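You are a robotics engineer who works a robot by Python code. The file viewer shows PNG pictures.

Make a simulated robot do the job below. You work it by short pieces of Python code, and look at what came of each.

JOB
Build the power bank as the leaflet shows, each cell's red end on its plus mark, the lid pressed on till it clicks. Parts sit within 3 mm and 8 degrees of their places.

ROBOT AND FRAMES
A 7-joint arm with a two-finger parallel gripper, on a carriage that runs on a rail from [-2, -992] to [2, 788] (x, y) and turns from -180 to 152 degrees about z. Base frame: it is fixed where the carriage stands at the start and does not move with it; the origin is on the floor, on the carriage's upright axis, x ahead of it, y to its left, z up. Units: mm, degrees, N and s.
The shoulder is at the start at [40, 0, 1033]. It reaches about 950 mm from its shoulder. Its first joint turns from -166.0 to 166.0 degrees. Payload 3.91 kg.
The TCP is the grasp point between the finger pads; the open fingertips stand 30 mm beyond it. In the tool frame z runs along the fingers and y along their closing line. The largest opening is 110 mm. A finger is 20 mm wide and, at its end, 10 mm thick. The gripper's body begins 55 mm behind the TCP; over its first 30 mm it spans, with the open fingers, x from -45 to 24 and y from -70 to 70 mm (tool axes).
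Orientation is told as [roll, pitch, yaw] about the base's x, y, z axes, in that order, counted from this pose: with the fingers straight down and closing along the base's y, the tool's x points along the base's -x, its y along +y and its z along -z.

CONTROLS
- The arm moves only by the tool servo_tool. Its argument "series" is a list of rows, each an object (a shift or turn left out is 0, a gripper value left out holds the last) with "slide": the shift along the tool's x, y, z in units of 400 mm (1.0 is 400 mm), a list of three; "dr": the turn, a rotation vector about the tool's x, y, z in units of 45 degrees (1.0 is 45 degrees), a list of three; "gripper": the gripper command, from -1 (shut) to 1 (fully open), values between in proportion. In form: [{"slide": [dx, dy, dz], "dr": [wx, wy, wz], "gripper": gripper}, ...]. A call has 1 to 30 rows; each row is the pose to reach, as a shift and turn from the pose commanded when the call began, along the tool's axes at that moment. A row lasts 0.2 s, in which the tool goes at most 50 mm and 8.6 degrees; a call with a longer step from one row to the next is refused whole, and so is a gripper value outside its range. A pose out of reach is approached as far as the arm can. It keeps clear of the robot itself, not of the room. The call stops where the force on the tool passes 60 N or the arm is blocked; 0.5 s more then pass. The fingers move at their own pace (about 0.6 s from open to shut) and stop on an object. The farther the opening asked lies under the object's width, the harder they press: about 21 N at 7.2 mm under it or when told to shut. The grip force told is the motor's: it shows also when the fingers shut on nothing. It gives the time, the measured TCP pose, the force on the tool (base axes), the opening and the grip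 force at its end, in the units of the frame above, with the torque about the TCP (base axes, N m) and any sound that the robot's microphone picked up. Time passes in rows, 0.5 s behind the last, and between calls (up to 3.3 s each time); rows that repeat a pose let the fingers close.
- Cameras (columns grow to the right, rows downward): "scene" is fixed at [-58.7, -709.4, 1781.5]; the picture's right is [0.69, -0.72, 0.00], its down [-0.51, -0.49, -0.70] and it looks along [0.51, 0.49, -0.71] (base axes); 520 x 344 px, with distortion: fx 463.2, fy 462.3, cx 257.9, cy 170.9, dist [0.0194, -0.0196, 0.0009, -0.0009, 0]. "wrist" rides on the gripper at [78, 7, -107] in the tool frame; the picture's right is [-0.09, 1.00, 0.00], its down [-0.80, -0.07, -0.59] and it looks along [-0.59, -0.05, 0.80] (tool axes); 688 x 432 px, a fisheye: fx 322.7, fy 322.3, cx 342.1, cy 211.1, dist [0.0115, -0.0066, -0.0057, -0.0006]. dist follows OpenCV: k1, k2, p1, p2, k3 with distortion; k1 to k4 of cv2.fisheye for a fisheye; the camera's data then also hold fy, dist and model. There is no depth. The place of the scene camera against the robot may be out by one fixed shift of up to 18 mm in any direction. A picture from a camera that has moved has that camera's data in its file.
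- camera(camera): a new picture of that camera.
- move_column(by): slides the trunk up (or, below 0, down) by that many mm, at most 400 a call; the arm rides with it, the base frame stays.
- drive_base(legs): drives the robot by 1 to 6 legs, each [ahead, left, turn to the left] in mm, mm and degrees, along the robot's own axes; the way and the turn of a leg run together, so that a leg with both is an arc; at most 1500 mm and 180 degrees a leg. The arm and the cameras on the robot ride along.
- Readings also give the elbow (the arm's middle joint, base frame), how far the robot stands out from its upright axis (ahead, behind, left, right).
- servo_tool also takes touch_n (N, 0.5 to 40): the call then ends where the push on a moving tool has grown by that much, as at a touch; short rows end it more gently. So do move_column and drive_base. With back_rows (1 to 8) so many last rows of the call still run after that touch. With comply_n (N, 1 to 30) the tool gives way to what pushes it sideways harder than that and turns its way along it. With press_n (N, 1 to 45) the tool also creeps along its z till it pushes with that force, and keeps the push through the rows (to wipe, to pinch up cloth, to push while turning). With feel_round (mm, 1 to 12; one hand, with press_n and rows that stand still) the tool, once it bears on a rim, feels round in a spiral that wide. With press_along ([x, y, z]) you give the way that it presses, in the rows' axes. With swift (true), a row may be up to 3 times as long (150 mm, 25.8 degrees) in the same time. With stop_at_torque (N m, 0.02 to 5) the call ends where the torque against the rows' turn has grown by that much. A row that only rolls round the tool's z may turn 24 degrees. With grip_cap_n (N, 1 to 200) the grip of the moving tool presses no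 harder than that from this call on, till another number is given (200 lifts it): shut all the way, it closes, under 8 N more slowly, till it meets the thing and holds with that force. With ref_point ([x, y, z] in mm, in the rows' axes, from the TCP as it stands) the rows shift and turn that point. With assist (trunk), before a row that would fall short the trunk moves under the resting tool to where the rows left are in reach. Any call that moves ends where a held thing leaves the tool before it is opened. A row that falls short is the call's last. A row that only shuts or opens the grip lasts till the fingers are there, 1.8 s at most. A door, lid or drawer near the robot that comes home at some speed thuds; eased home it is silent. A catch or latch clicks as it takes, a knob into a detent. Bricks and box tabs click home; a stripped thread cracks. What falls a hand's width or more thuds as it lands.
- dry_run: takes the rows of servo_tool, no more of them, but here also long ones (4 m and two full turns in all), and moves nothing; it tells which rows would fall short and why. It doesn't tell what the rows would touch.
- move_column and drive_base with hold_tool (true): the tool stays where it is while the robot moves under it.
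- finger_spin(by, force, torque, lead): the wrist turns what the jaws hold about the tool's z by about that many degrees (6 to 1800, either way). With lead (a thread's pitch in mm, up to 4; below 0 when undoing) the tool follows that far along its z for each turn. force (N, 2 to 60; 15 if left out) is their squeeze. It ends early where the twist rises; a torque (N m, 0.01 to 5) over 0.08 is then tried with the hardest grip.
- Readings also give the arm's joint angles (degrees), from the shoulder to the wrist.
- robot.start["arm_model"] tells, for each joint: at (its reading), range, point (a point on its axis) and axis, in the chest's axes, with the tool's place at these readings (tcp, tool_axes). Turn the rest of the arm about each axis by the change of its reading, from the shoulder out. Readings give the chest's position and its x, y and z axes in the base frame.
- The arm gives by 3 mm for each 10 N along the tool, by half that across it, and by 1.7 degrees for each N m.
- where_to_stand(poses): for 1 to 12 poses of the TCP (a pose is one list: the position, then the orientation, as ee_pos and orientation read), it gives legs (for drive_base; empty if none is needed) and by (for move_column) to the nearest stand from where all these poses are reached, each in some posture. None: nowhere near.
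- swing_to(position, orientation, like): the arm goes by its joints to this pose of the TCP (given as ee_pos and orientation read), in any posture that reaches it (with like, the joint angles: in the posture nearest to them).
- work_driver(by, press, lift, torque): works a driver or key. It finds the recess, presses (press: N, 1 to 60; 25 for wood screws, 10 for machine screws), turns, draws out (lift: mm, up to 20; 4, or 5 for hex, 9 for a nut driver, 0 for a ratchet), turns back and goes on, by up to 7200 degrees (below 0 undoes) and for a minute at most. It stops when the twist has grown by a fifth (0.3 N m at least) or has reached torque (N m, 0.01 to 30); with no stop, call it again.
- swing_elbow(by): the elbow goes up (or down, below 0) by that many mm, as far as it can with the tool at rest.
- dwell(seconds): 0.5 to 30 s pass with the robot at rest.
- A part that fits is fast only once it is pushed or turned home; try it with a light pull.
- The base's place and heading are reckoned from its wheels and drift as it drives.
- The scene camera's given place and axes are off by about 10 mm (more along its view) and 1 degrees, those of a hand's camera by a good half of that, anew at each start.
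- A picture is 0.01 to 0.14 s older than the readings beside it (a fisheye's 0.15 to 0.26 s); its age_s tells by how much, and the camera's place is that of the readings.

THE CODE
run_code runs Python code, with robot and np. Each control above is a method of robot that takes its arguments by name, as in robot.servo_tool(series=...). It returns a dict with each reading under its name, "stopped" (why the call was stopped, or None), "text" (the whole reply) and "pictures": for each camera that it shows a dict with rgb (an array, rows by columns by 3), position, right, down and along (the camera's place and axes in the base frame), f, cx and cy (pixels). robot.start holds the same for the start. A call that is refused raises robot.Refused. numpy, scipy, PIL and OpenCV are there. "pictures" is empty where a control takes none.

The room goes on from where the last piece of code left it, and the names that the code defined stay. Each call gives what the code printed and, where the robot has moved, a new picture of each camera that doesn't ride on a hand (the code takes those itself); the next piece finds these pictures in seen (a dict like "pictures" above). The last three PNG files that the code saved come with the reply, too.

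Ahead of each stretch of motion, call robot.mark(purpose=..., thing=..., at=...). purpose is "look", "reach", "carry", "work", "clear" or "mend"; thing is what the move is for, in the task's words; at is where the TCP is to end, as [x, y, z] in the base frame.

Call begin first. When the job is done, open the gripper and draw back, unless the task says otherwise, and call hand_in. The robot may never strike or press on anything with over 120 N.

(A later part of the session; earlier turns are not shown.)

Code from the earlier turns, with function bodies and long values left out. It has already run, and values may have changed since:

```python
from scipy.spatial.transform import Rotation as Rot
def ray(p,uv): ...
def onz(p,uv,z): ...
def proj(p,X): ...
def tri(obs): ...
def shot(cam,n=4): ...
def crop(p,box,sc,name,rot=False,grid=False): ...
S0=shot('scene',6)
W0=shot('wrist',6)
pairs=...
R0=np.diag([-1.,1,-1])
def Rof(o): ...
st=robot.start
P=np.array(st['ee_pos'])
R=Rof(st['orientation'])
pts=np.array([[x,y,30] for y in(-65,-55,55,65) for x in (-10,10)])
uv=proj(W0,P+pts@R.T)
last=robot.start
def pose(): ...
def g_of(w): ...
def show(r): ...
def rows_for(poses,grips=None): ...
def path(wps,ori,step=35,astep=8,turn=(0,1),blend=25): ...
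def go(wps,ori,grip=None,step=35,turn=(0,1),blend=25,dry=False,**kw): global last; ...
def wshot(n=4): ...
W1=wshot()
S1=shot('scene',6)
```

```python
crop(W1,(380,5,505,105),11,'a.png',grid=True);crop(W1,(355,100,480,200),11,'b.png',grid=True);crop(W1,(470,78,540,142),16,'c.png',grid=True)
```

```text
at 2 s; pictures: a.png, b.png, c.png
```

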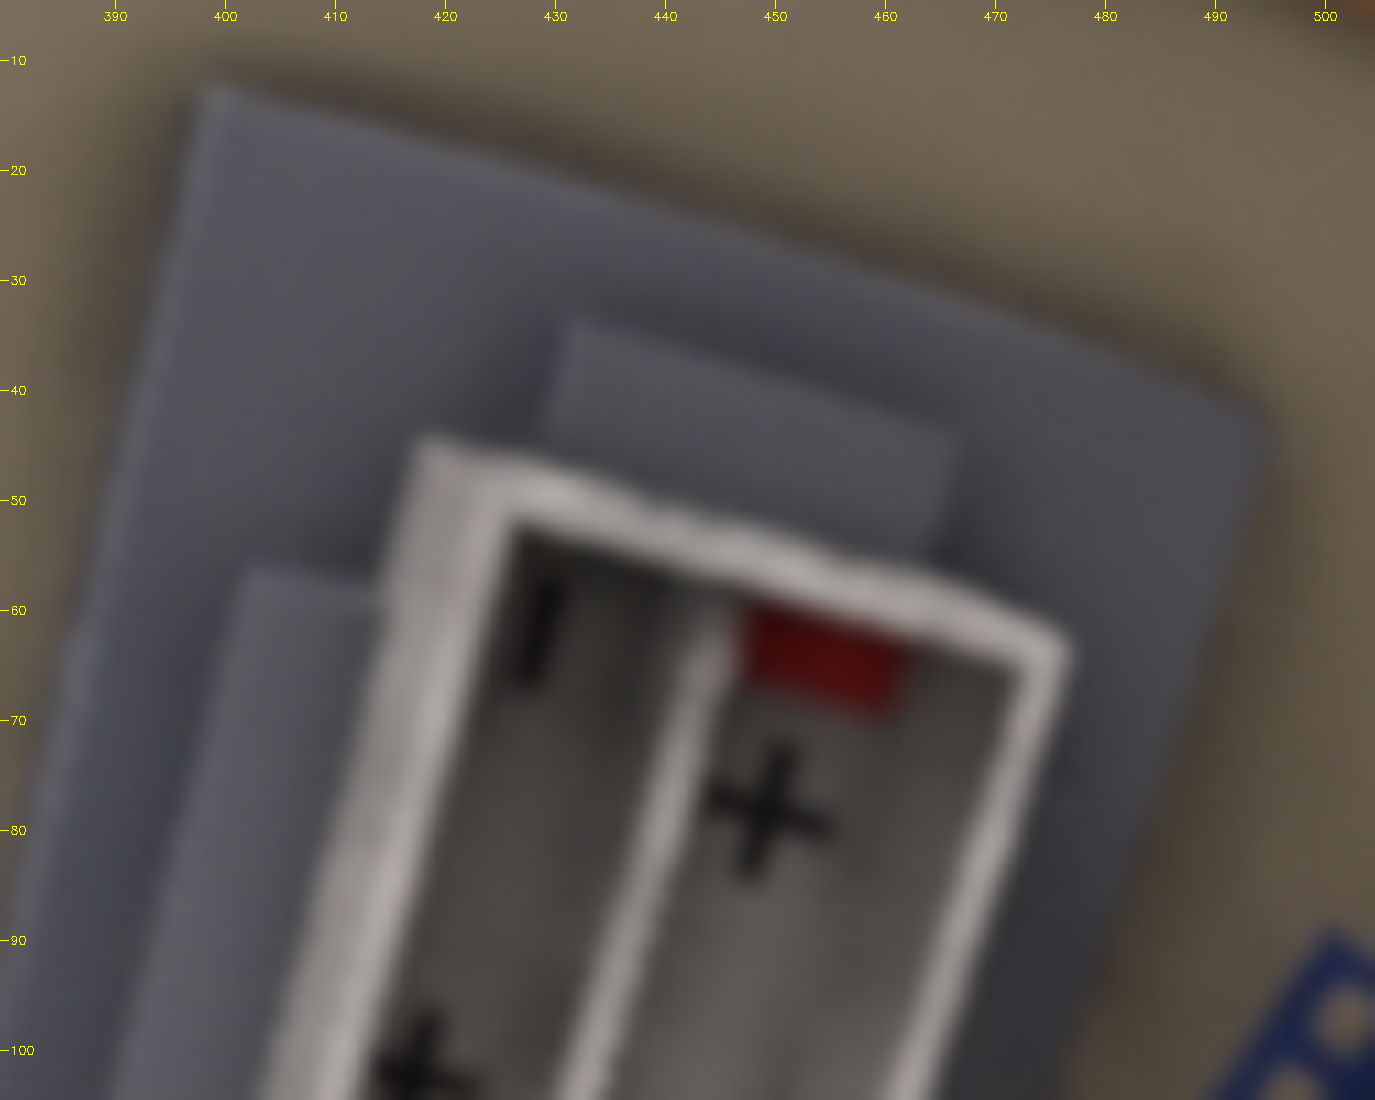

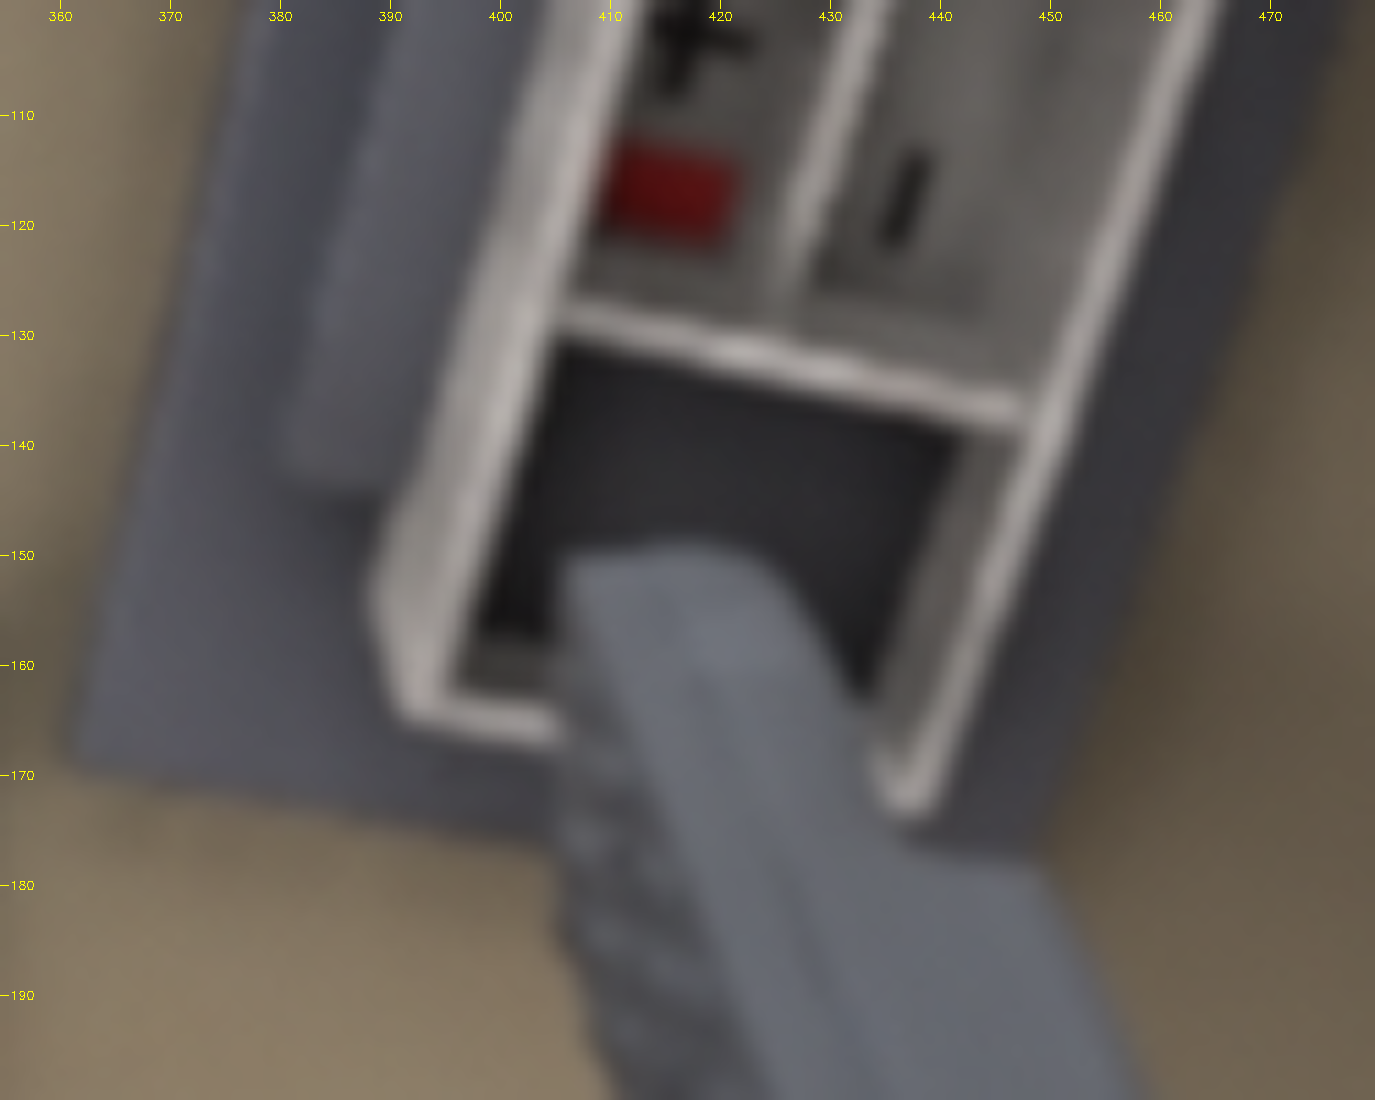

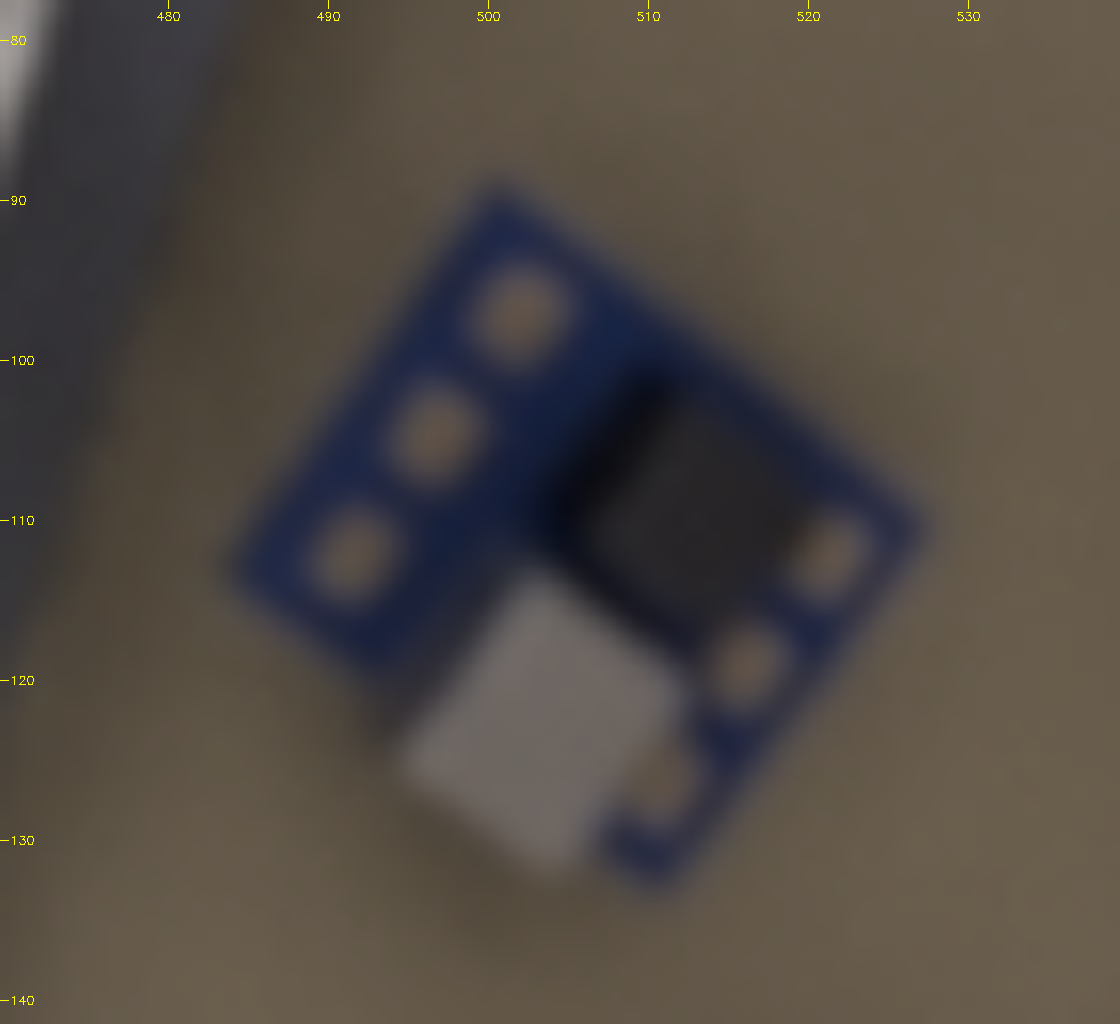

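```python
crop(W1,(240,140,360,225),11,'d.png',grid=True);crop(W1,(295,225,415,270),11,'e.png',grid=True)
```

```text
at 2 s; pictures: d.png, e.png
```

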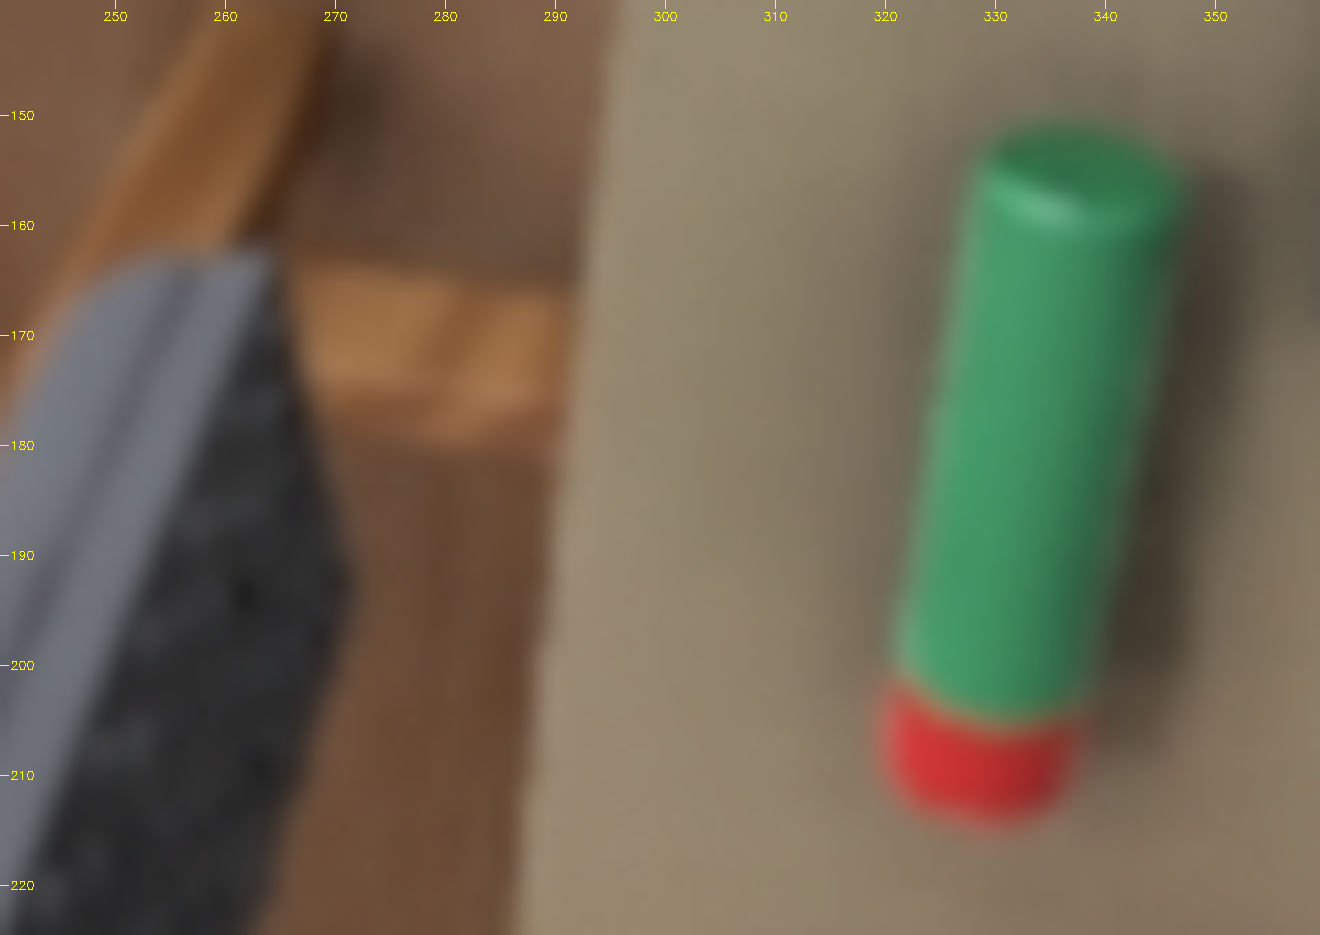

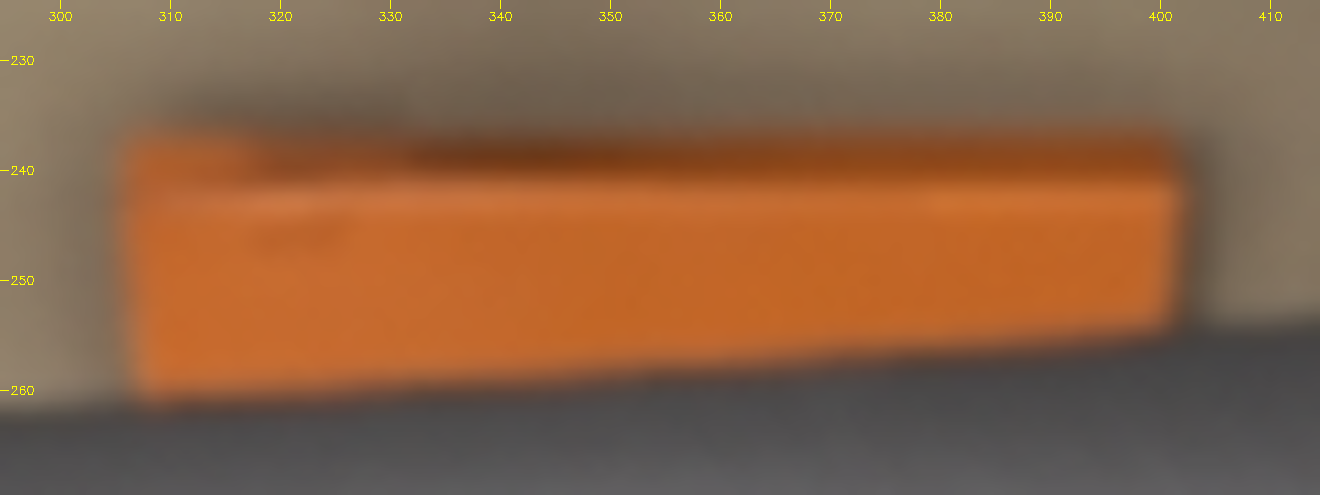

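```python
from scipy.optimize import least_squares
V={'S':S0,'W0':W0,'W1':W1}
OBS={
'c_np':{'S':(271.5,177.0),'W0':(311.3,167.3),'W1':(424.5,50.0)},
'c_fp':{'S':(281.6,168.7),'W0':(314.6,194.4),'W1':(474.5,64.0)},
'c_fm':{'S':(309.7,187.7),'W0':(244.3,199.7),'W1':(437,172.8)},
'c_nm':{'S':(298.8,196.7),'W0':(237.2,174),'W1':(392.8,163.8)},
'd_n':{'S':(291.3,189.3),'W0':(261.2,172.5),'W1':(404,128)},
'p_np':{'S':(259.7,183.1),'W0':(327.7,142.5),'W1':(398.6,11.8)},
'p_nm':{'S':(299.5,211.0),'W0':(223,153.3),'W1':(361,169.3)},
'p_fp':{'S':(281,166.3),'W0':(333.8,197.8),'W1':(495.5,42.2)},
'plus_f':{'W0':(300.6,182),'W1':(449.3,78.3)},
'minus_f':{'W0':(274.5,184.3),'W1':(436.7,117.6)},
'b_np':{'S':(296.3,170.5),'W0':(309.3,208.7),'W1':(500.6,88.1)},
'b_nm':{'S':(302.3,177.2),'W0':(290,205.8),'W1':(483.2,113.3)},
'b_fm':{'S':(313.2,172),'W0':(286.3,226.2),'W1':(510.8,134)},
'b_fp':{'S':(307,165.4),'W0':(306,229.3),'W1':(528,110)},
'b_pad1':{'W0':(304.6,211.9),'W1':(502,97.3)},'b_pad2':{'W0':(299,211.2),'W1':(496.7,104.6)},'b_pad3':{'W0':(293,210.2),'W1':(491.5,112.1)},
'b_pad4':{'W0':(302.3,225.9),'W1':(521.2,112.1)},
'usb1':{'W0':(296.2,216.3),'W1':(503,112.3)},'usb2':{'W0':(286.8,215.6),'W1':(494.2,125.4)},
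'l_a':{'S':(319.7,242.0),'W0':(156.3,137.5),'W1':(305.5,242.3)},
'l_d':{'S':(339,213.3),'W0':(187.8,197.3),'W1':(402.3,241.3)},
'cell1_end':{'W0':(225,138),'W1':(338,155.5)},
}
GROUPS=[['c_np','c_fp','c_fm','c_nm'],['p_np','p_nm','p_fp'],['b_np','b_nm','b_fm','b_fp','b_pad1','b_pad2','b_pad3','b_pad4'],['l_a','l_d'],['plus_f','minus_f']]
FING=[((1,-55),(229.5,166)),((-1,-55),(238.2,197)),((1,55),(443.7,149.2)),((-1,55),(442,181.5)),
((1,-35),(264.5,161.8)),((-1,-35),(272,193)),((1,35),(405.3,149.8)),((-1,35),(405,183))]
def camtool(p):
    R=p['R'];return R.T@(p['position']-p['P']),R.T@np.c_[p['right'],p['down'],p['along']]
print(camtool(W0),camtool(W1))
def orth(M):
    u,s,vt=np.linalg.svd(M);return u@vt
CT,CR=camtool(W0);CR=orth(CR)
def corr(p,d):
    q=dict(p);M=orth(np.c_[p['right'],p['down'],p['along']])
    q['position']=p['position']+M@d[:3];M=M@Rot.from_rotvec(d[3:],degrees=True).as_matrix()
    q['right'],q['down'],q['along']=M.T;return q
TC=dict(W0);TC['position']=CT;TC['right'],TC['down'],TC['along']=CR.T
ZK={}
def bundle(verbose=True):
    global DW,DS,PT,DV,FP
    names=list(OBS);wv=[v for v in V if v!='S']
    X0=[tri([(V[v],uv) for v,uv in OBS[n].items()])[0] for n in names]
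    x0=np.r_[np.zeros(12),10,30,0,np.zeros(6*len(wv)),np.ravel(X0)]
    o=15+6*len(wv)
    def res(x):
        cams={'S':corr(S0,x[6:12])}
        for i,v in enumerate(wv): cams[v]=corr(V[v],x[:6]+x[15+6*i:21+6*i])
        X=dict(zip(names,x[o:].reshape(-1,3)));r=[]
        for v in cams:
            ns=[n for n in names if v in OBS[n]]
            if ns: r+=list(((proj(cams[v],[X[n] for n in ns])-[OBS[n][v] for n in ns])/0.4).ravel())
        tc=corr(TC,x[:6])
        for (sx,y),uv in FING: r+=list((proj(tc,[sx*x[12],y+np.sign(y)*x[14],x[13]])[0]-uv)/0.5)
        for g in GROUPS:
            z=np.array([X[n][2] for n in g]);r+=list((z-z.mean())/0.15)
        for n,(z,sg) in ZK.items(): r.append((X[n][2]-z)/sg)
        r+=list(x[:3]/5)+list(x[3:6]/.6)+list(x[6:9]/12)+list(x[9:12]/1)+[(x[12]-10)/.5,(x[13]-30)/.5,x[14]/.4]
        r+=list((x[15:o].reshape(-1,6)/[.3,.3,.3,.06,.06,.06]).ravel())
        return np.array(r)
    s=least_squares(res,x0,loss='soft_l1',f_scale=1.5);x=s.x
    sd=np.sqrt(np.diag(np.linalg.inv(s.jac.T@s.jac)))
    DW,DS,FP=x[:6],x[6:12],x[12:15];PT=dict(zip(names,x[o:].reshape(-1,3)));DV={v:x[15+6*i:21+6*i] for i,v in enumerate(wv)}
    with np.printoptions(precision=2):
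        print('rms',np.sqrt(np.mean(res(x)**2)),'DW',DW,'+-',sd[:6],'DS',DS,'finger',FP)
        if verbose:
            for i,n in enumerate(names): print(n,PT[n],sd[o+3*i:o+3*i+3])
bundle()
```

```text
(array([  78. ,    7.2, -106.8]), array([[-0.1, -0.8, -0.6],
       [ 1. , -0.1, -0.1],
       [-0. , -0.6,  0.8]])) (array([  77.1,    5.4, -107.6]), array([[-0.1, -0.8, -0.6],
       [ 1. , -0.1, -0.1],
       [-0. , -0.6,  0.8]]))
rms 0.6731299634131899 DW [ 2.63  2.86 -6.88  0.5   0.04  0.04] +- [0.53 0.52 1.27 0.16 0.17 0.13] DS [  2.84 -12.99   3.07  -1.02  -0.19   0.3 ] finger [ 9.65 30.07  0.46]
c_np [ 602.06 -123.62  852.28] [0.79 0.78 2.09]
c_fp [ 644.34 -123.42  852.29] [1.02 0.82 2.09]
c_fm [ 643.51 -225.03  852.28] [1.   1.15 2.09]
c_nm [ 601.45 -224.23  852.27] [0.78 1.1  2.09]
d_n [ 602.86 -190.34  851.73] [0.94 1.02 2.45]
p_np [580.12 -99.34 828.1 ] [0.71 0.72 2.17]
p_nm [ 579.2  -247.22  828.12] [0.73 1.16 2.17]
p_fp [ 668.13 -100.17  828.11] [1.17 0.89 2.18]
plus_f [ 633.91 -143.2   834.02] [1.39 0.93 3.3 ]
minus_f [ 633.49 -180.54  834.03] [1.39 1.2  3.3 ]
b_np [ 689.49 -139.61  822.92] [1.51 0.96 2.65]
b_nm [ 680.93 -168.18  822.91] [1.44 1.03 2.65]
b_fm [ 718.79 -180.45  822.94] [1.71 1.15 2.65]
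b_fp [ 727.54 -150.93  822.94] [1.79 1.07 2.66]
b_pad1 [ 694.19 -147.61  822.93] [1.55 1.   2.66]
b_pad2 [ 691.57 -156.01  822.93] [1.52 1.01 2.66]
b_pad3 [ 688.96 -164.69  822.93] [1.5  1.04 2.66]
b_pad4 [ 720.69 -155.51  822.93] [1.75 1.07 2.66]
usb1 [ 701.33 -161.68  822.41] [4.57 1.76 7.34]
usb2 [ 692.17 -174.41  831.23] [4.16 1.94 6.81]
l_a [ 537.28 -346.76  830.11] [0.79 1.69 2.12]
l_d [ 643.63 -327.29  830.12] [1.09 1.6  2.13]
cell1_end [ 555.15 -235.59  831.51] [0.72 1.49 2.85]
at 2 s; pictures: none, as the robot has not moved
```

```python
np.set_printoptions(suppress=True,precision=2)
def toolfrom(p):
    M=orth(np.c_[p['right'],p['down'],p['along']]);R=M@CR.T;P=p['position']-R@CT
    return P,R
def eul(R): return Rot.from_matrix(R@R0.T).as_euler('xyz',degrees=True)
P,R=toolfrom(W1);print(P,eul(R))
r=robot.camera(camera='wrist');print([k for k in r]);P,R=toolfrom(r['pictures']['wrist']);print(P,eul(R))
print(last['text'])
```

```text
[ 547.54 -184.99  984.72] [ -0.3    0.02 -74.88]
['stopped', 'text', 'taken', 'pictures']
[ 547.54 -184.99  984.72] [ -0.3    0.02 -74.88]
time_s: 2.5
ee_pos: [549.0, -183.7, 983.9]
orientation: [-0.3, 0.0, -74.9]
contact_force: [0.2, 0.5, 0.5]
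ft_torque: [-0.01, 0.03, -0.02]
grip_width: 69.7
grasp_force: 0.0
joint angles: [9.6, 29.5, -13.8, 93.0, 7.8, 58.8, 49.1]
elbow: [254.6, -45.0, 1347.1]
joints allow a turn about the tool's z of: [160.0, -270.0]
trunk travel left (down, up): [-478.0, 112.0]
robot x, y, heading: [2.9, -0.0, -0.1]
stands out: [610.0, 209.0, 999.0, 1202.0]
chest position: [0.4, -0.4, 1033.3]
chest axes: [[1.0, 0.0, 0.0002], [0.0, 1.0, -0.0001], [-0.0002, 0.0001, 1.0]]
at 2 s; pictures: none, as the robot has not moved
```

```python
def wshot(n=4):
    p=shot('wrist',n);p['P'],p['R']=toolfrom(p);p['gw']=last['grip_width'];p['ee']=np.array(last['ee_pos'])
    print('cam-derived pose',p['P'],eul(p['R']),'minus reading',p['P']-p['ee']);return p
W1['P'],W1['R']=toolfrom(W1)
print(onz(corr(W1,DW),[(338,155.5),(328.6,208)],830.5))
go([(555,-268,930),(555,-268,895)],(0,0,-90),grip=40,turn=(0,.7))
W2=wshot();S2=shot('scene',6)
crop(W2,(0,0,688,432),2,'a.png');crop(S2,(125,20,265,165),8,'b.png');crop(W2,(270,60,400,220),7,'c.png',grid=True)
```

```text
[[ 555.15 -235.76  830.5 ]
 [ 555.69 -296.07  830.5 ]]
{'stopped': None, 'time_s': 3.8, 'ee_pos': [555.6, -269.4, 895.8], 'orientation': [0.2, 0.0, -89.9], 'contact_force': [-0.1, -0.8, 0.6], 'ft_torque': [0.03, -0.02, -0.02], 'grip_width': 40.2, 'grasp_force': 0.0, 'joint angles': [16.8, 41.7, -16.0, 88.0, 13.7, 52.1, 52.5]}
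  > joints allow a turn about the tool's z of: [150.0, -270.0]
cam-derived pose [ 554.08 -271.07  893.91] [  0.17  -0.02 -89.81] minus reading [-1.52 -1.67 -1.89]
at 4 s; pictures: scene, a.png, b.png, c.png
```

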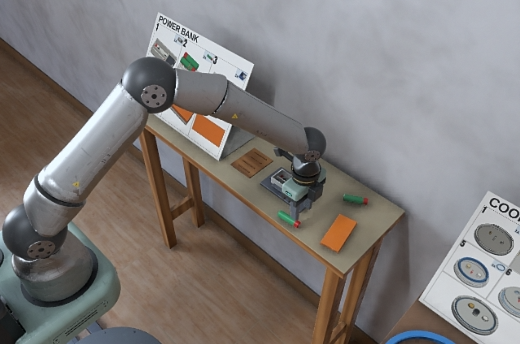

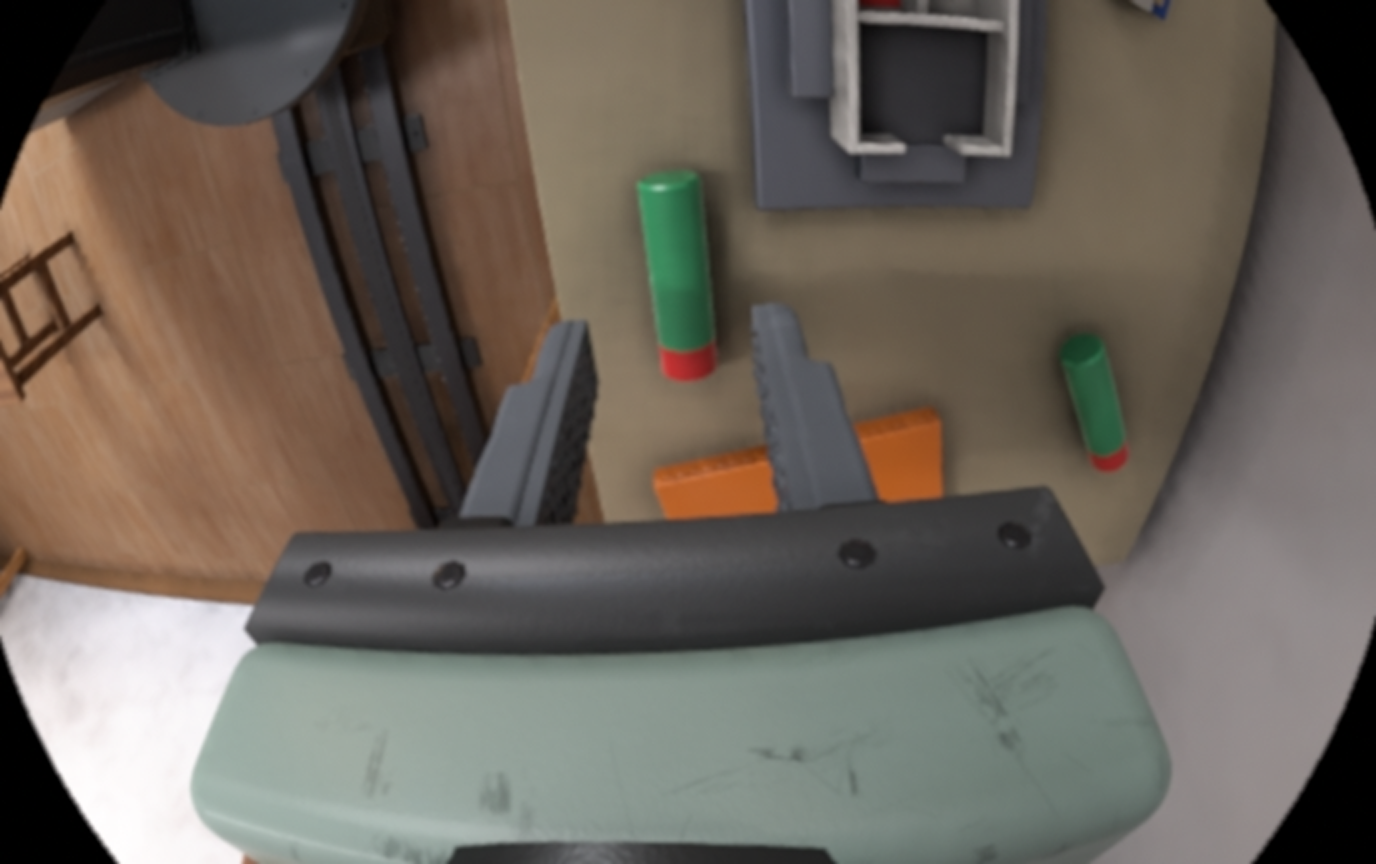

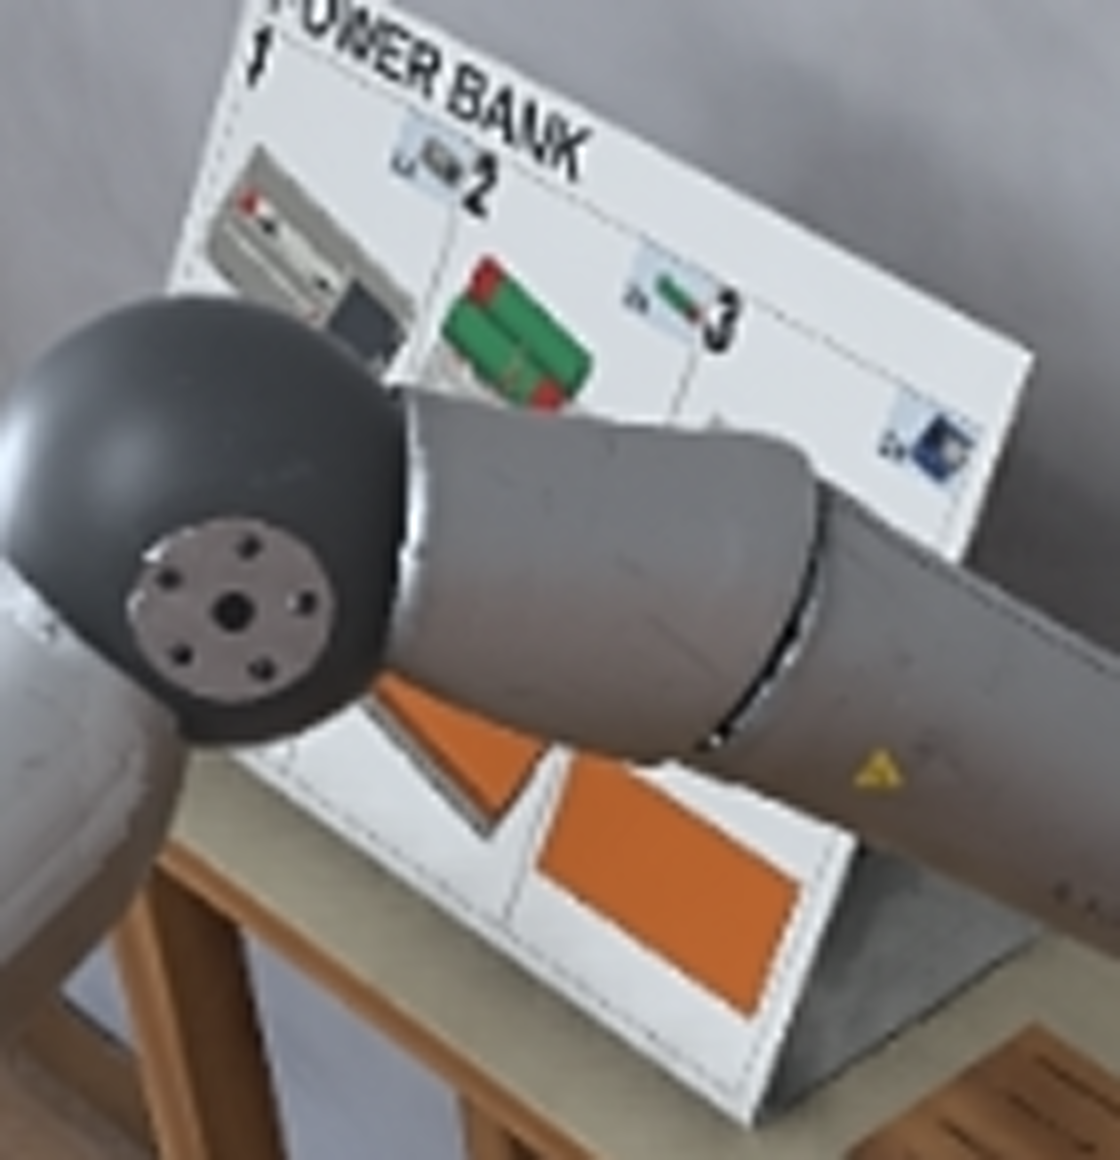

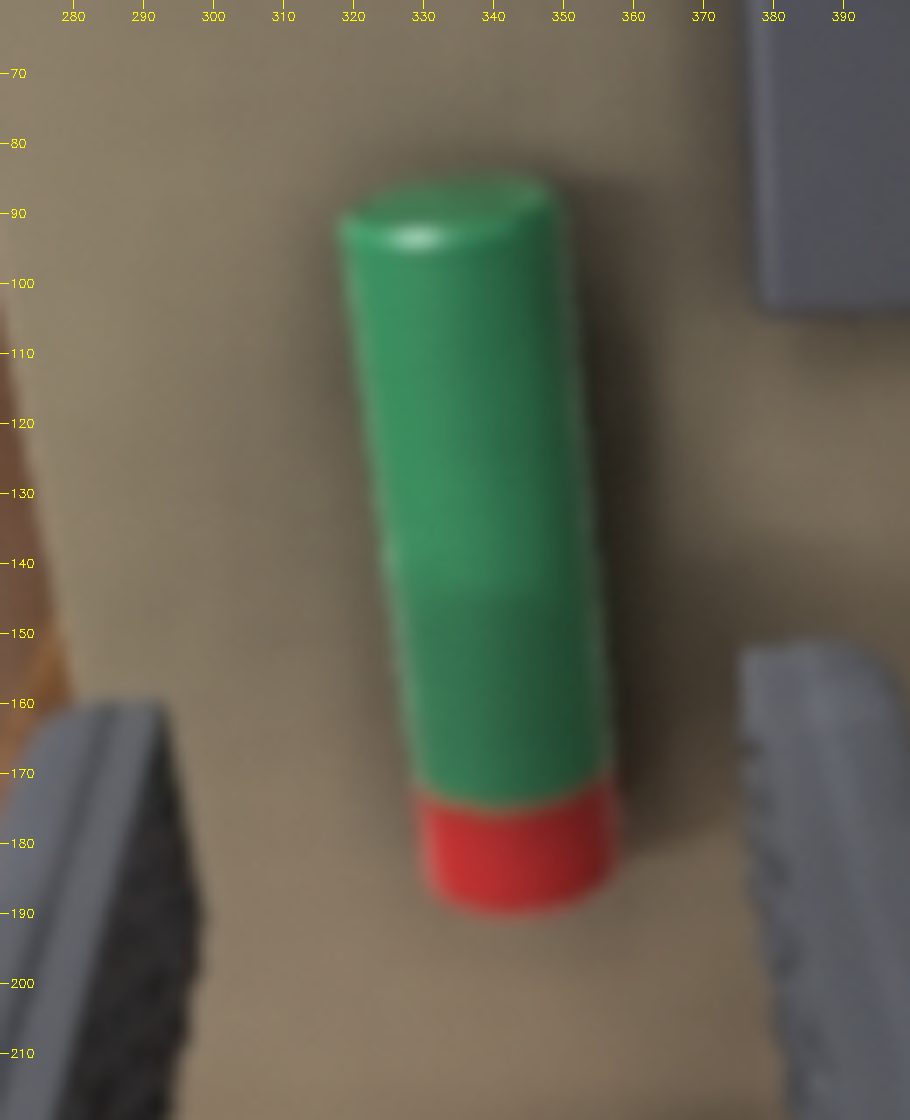

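```python
# commanded pose so far
C1p,C1R=np.array([550,-185,985.]),Rof((0,0,-75))
Pm,Rm=np.array([549.0,-183.7,983.9]),Rof((-0.3,0,-74.9))
CMD=[C1p+C1R@Rm.T@(np.array([555,-268,895.])-Pm),C1R@Rm.T@Rof((0,0,-90))]
print(CMD[0],eul(CMD[1]))
W0['cmd']=W0['P'];W0['ee']=W0['P'];W1['cmd']=C1p;W1['ee']=Pm;W2['cmd']=CMD[0].copy()
def settle_view(p):
    p.setdefault('camP',p['P'].copy())
    p['P']=0.45*p['cmd']+0.35*p['ee']+0.2*p['camP'];p['position']=p['P']+p['R']@CT
for p in (W0,W1,W2): settle_view(p)
crop(W2,(365,0,535,115),8,'a.png',grid=True);crop(W2,(425,155,580,255),9,'b.png',grid=True);crop(W2,(315,210,400,265),12,'c.png',grid=True)
```

```text
[ 556.3  -269.19  896.02] [  0.29   0.08 -90.1 ]
at 4 s; pictures: a.png, b.png, c.png
```

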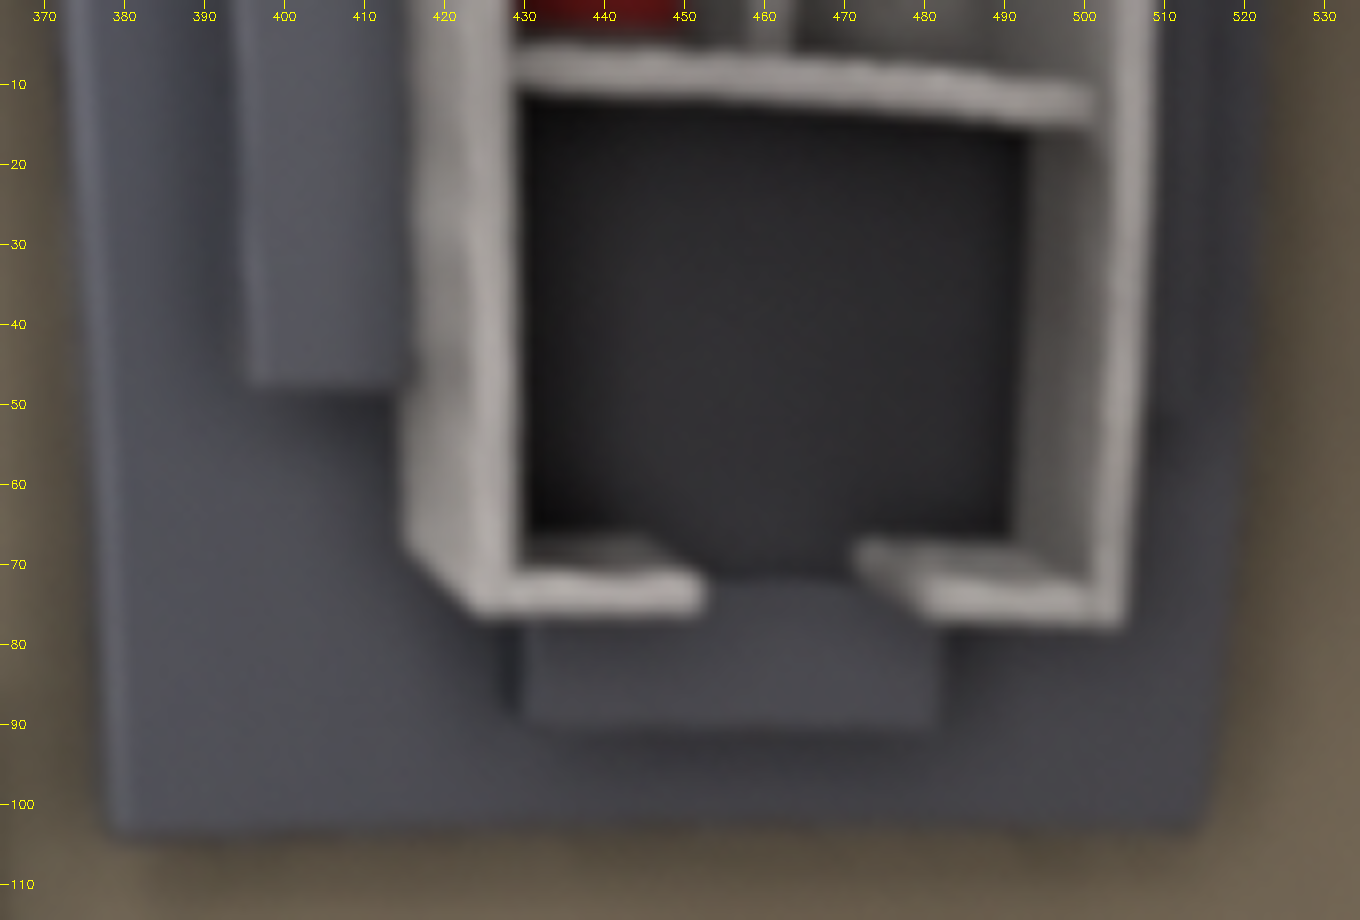

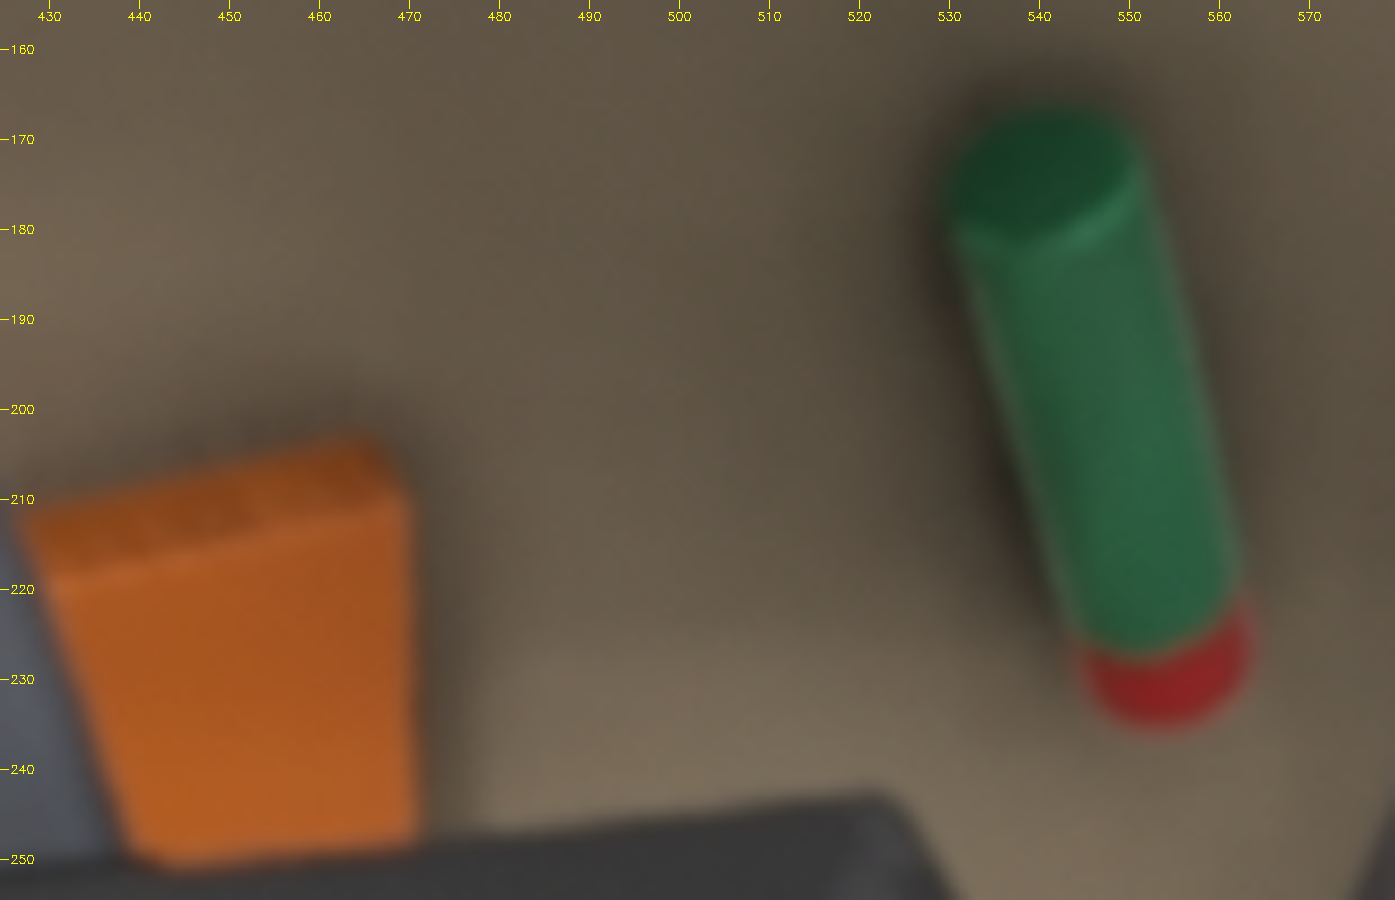

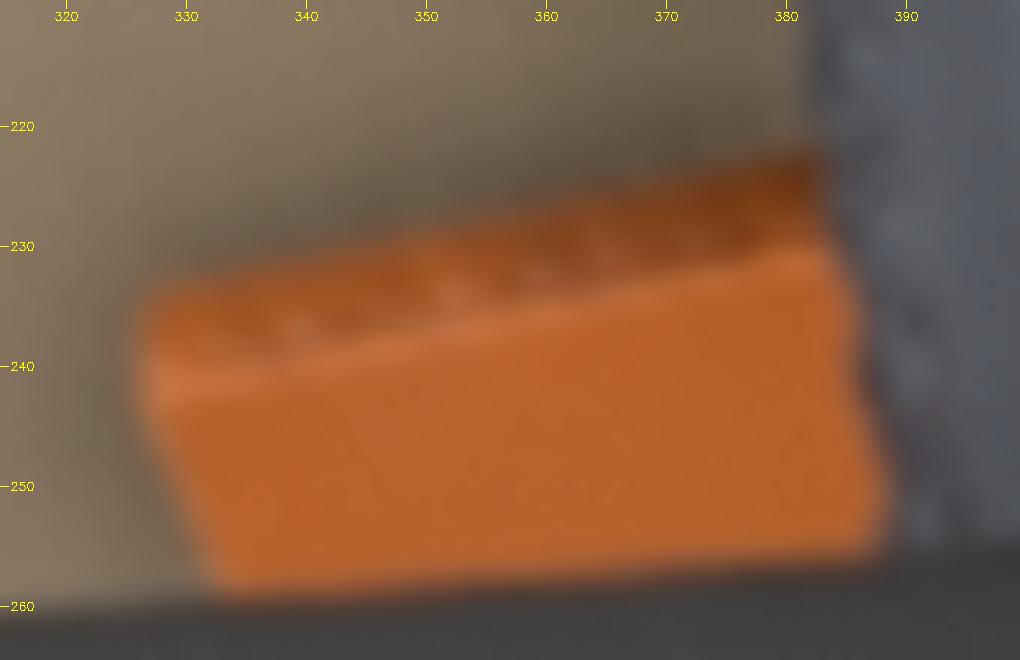

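```python
V['W2']=W2
for n,uv in {'c_nm':(426.3,73.7),'c_fm':(502.7,75.3),'p_nm':(378.6,104.4),'l_a':(325.8,242.3),'l_d':(470,210),'cell1_end':(333.8,89.3)}.items(): OBS[n]['W2']=uv
OBS['p_fm']={'S':(320.8,193.3),'W2':(515,103.7)};GROUPS[1].append('p_fm')
OBS['fence_nm']={'W1':(380.3,143.2),'W2':(395.7,48)}
OBS['cell2_end']={'S':(343.8,197),'W2':(540.5,174)}
del OBS['d_n'],OBS['usb1'],OBS['usb2']
GROUPS.append(['cell1_end','cell2_end'])
FING+=[((1,-20),(293.3,159.7)),((-1,-20),(299,190.5)),((1,20),(375,152))]
def bundle(verbose=True):
    global DW,DS,PT,DV,FP
    names=list(OBS);wv=[v for v in V if v!='S']
    X0=[tri([(V[v],uv) for v,uv in OBS[n].items()])[0] for n in names]
    x0=np.r_[np.zeros(12),10,30,0,np.zeros(6*len(wv)),np.ravel(X0)]
    o=15+6*len(wv)
    def res(x):
        cams={'S':corr(S0,x[6:12])}
        for i,v in enumerate(wv): cams[v]=corr(V[v],x[:6]+x[15+6*i:21+6*i])
        X=dict(zip(names,x[o:].reshape(-1,3)));r=[]
        for v in cams:
            ns=[n for n in names if v in OBS[n]]
            if ns: r+=list(((proj(cams[v],[X[n] for n in ns])-[OBS[n][v] for n in ns])/0.4).ravel())
        tc=corr(TC,x[:6])
        for (sx,y),uv in FING: r+=list((proj(tc,[sx*x[12],y+np.sign(y)*x[14],x[13]])[0]-uv)/0.5)
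        for g in GROUPS:
            z=np.array([X[n][2] for n in g]);r+=list((z-z.mean())/0.15)
        for n,(z,sg) in ZK.items(): r.append((X[n][2]-z)/sg)
        r+=list(x[:3]/5)+list(x[3:6]/.6)+list(x[6:9]/12)+list(x[9:12]/1)+[(x[12]-10)/.5,(x[13]-30)/.2,x[14]/.3]
        r+=list((x[15:o].reshape(-1,6)/[.5,.5,.5,.08,.08,.08]).ravel())
        return np.array(r)
    s=least_squares(res,x0,loss='soft_l1',f_scale=1.5);x=s.x
    sd=np.sqrt(np.diag(np.linalg.inv(s.jac.T@s.jac)))
    DW,DS,FP=x[:6],x[6:12],x[12:15];PT=dict(zip(names,x[o:].reshape(-1,3)));DV={v:x[15+6*i:21+6*i] for i,v in enumerate(wv)}
    print('rms',np.sqrt(np.mean(res(x)**2)),'DW',DW,'+-',sd[:6],'DS',DS,'finger',FP)
    for v in wv: print(v,DV[v])
    if verbose:
        for i,n in enumerate(names): print(n,PT[n],sd[o+3*i:o+3*i+3])
bundle()
def cam(v): return corr(S0,DS) if v=='S' else corr(V[v],DW+DV.get(v,0))
c=cam('W2')
z=PT['cell1_end'][2]
print(onz(c,[(319.3,100),(350.2,98),(328.3,166),(356.2,164)],z), onz(c,[(343.3,190)],z+9))
zr=PT['c_nm'][2]
print('rim',onz(c,[(429.6,30),(503.4,30),(508.4,30),(440,70.6),(440,76.6),(452.6,73),(480,75),(440,5.2),(440,11.3),(501.5,12.5)],zr))
```

```text
rms 0.6619822934859636 DW [ 2.58  2.23 -6.4   0.28  0.09  0.02] +- [0.51 0.46 0.96 0.16 0.17 0.12] DS [ 7.94 -7.75  5.63 -0.78 -0.35  0.04] finger [ 9.56 30.01  0.34]
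W0 [-0.06  0.1   0.08 -0.01  0.03 -0.08]
W1 [ 0.15 -0.03 -0.37  0.01  0.03  0.02]
W2 [-0.24  0.01  0.34  0.   -0.05  0.05]
c_np [ 604.17 -123.58  851.35] [0.71 0.72 1.66]
c_fp [ 646.56 -123.34  851.36] [0.86 0.74 1.67]
c_fm [ 645.98 -225.07  851.37] [0.83 0.87 1.66]
c_nm [ 603.87 -224.79  851.34] [0.6  0.83 1.66]
p_np [582.13 -99.36 827.35] [0.68 0.68 1.76]
p_nm [ 581.65 -247.66  827.37] [0.56 0.89 1.75]
p_fp [ 670.31 -100.06  827.37] [1.01 0.8  1.76]
plus_f [ 636.01 -143.16  833.48] [1.34 0.86 3.08]
minus_f [ 635.67 -180.57  833.49] [1.33 1.12 3.08]
b_np [ 691.36 -139.47  822.97] [1.29 0.85 2.17]
b_nm [ 682.88 -168.05  822.96] [1.23 0.9  2.17]
b_fm [ 720.82 -180.28  823.  ] [1.44 1.   2.17]
b_fp [ 729.49 -150.74  823.  ] [1.52 0.94 2.17]
b_pad1 [ 696.09 -147.45  822.98] [1.31 0.88 2.17]
b_pad2 [ 693.5  -155.86  822.98] [1.29 0.89 2.17]
b_pad3 [ 690.92 -164.54  822.98] [1.27 0.91 2.17]
b_pad4 [ 722.65 -155.33  822.98] [1.48 0.94 2.17]
l_a [ 539.69 -347.73  829.8 ] [0.66 1.37 1.65]
l_d [ 646.32 -327.61  829.81] [0.89 1.29 1.66]
cell1_end [ 557.06 -236.15  829.55] [0.53 0.86 1.84]
p_fm [ 669.39 -248.42  827.37] [1.05 0.99 1.76]
fence_nm [ 591.18 -213.43  837.5 ] [0.6  0.81 2.15]
cell2_end [ 700.14 -300.31  829.5 ] [1.39 1.33 1.84]
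[[ 548.08 -241.58  829.55]
 [ 565.61 -241.99  829.55]
 [ 548.65 -284.84  829.55]
 [ 566.18 -284.96  829.55]] [[ 556.94 -297.81  838.55]]
rim [[ 605.7  -202.77  851.34]
 [ 644.79 -200.69  851.34]
 [ 647.7  -200.41  851.34]
 [ 610.96 -223.33  851.34]
 [ 611.02 -226.46  851.34]
 [ 617.64 -224.56  851.34]
 [ 632.74 -225.33  851.34]
 [ 611.07 -190.29  851.34]
 [ 611.   -193.33  851.34]
 [ 643.43 -191.6   851.34]]
at 4 s; pictures: none, as the robot has not moved
```

```python
def pose(): return CMD[0].copy(),CMD[1].copy()
def run(ps,grips=None,**kw):
    global last
    rows=rows_for(ps,grips)
    last=robot.servo_tool(series=rows,**kw);show(last)
    if last['stopped'] or 'press_n' in kw or 'comply_n' in kw: CMD[:]=[np.array(last['ee_pos'],float),Rof(last['orientation'])]
    else: CMD[:]=[np.array(ps[-1][0],float),ps[-1][1]]
    return last
def go(wps,ori,grip=None,step=35,turn=(0,1),blend=25,dry=False,**kw):
    ps=path(wps,ori,step=step,turn=turn,blend=blend)
    gs=None if grip is None else [grip]*len(ps)
    if dry: print(len(ps),robot.dry_run(series=rows_for(ps,gs))['text']);return
    return run(ps,gs,**kw)
def grip(w,**kw): return run([pose()],[w],**kw)
def wshot(n=4):
    p=shot('wrist',n);p['P'],p['R']=toolfrom(p);p['gw']=last['grip_width'];p['ee']=np.array(last['ee_pos']);p['cmd']=CMD[0].copy()
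    print('cam-derived pose',p['P'],eul(p['R']),'cmd',p['cmd']);settle_view(p);return p
robot.mark(purpose='reach',thing='first cell',at=[557.5,-267.8,855.8])
go([(557.5,-267.8,855.8)],(0,0,-89.5),step=20)
W3=wshot()
crop(W3,(270,90,400,240),7,'c.png',grid=True);crop(W3,(375,0,575,145),7,'a.png',grid=True)
```

```text
{'stopped': None, 'time_s': 5.0, 'ee_pos': [555.7, -266.9, 854.7], 'orientation': [0.1, 0.0, -89.8], 'contact_force': [-0.1, 0.0, 0.1], 'ft_torque': [0.0, -0.06, 0.01], 'grip_width': 40.2, 'grasp_force': 0.1, 'joint angles': [17.0, 45.1, -15.2, 89.0, 14.7, 47.8, 51.9]}
  > joints allow a turn about the tool's z of: [150.0, -270.0]
cam-derived pose [ 554.27 -267.75  853.76] [  0.11   0.09 -89.8 ] cmd [ 557.5 -267.8  855.8]
at 5 s; pictures: scene, c.png, a.png
```

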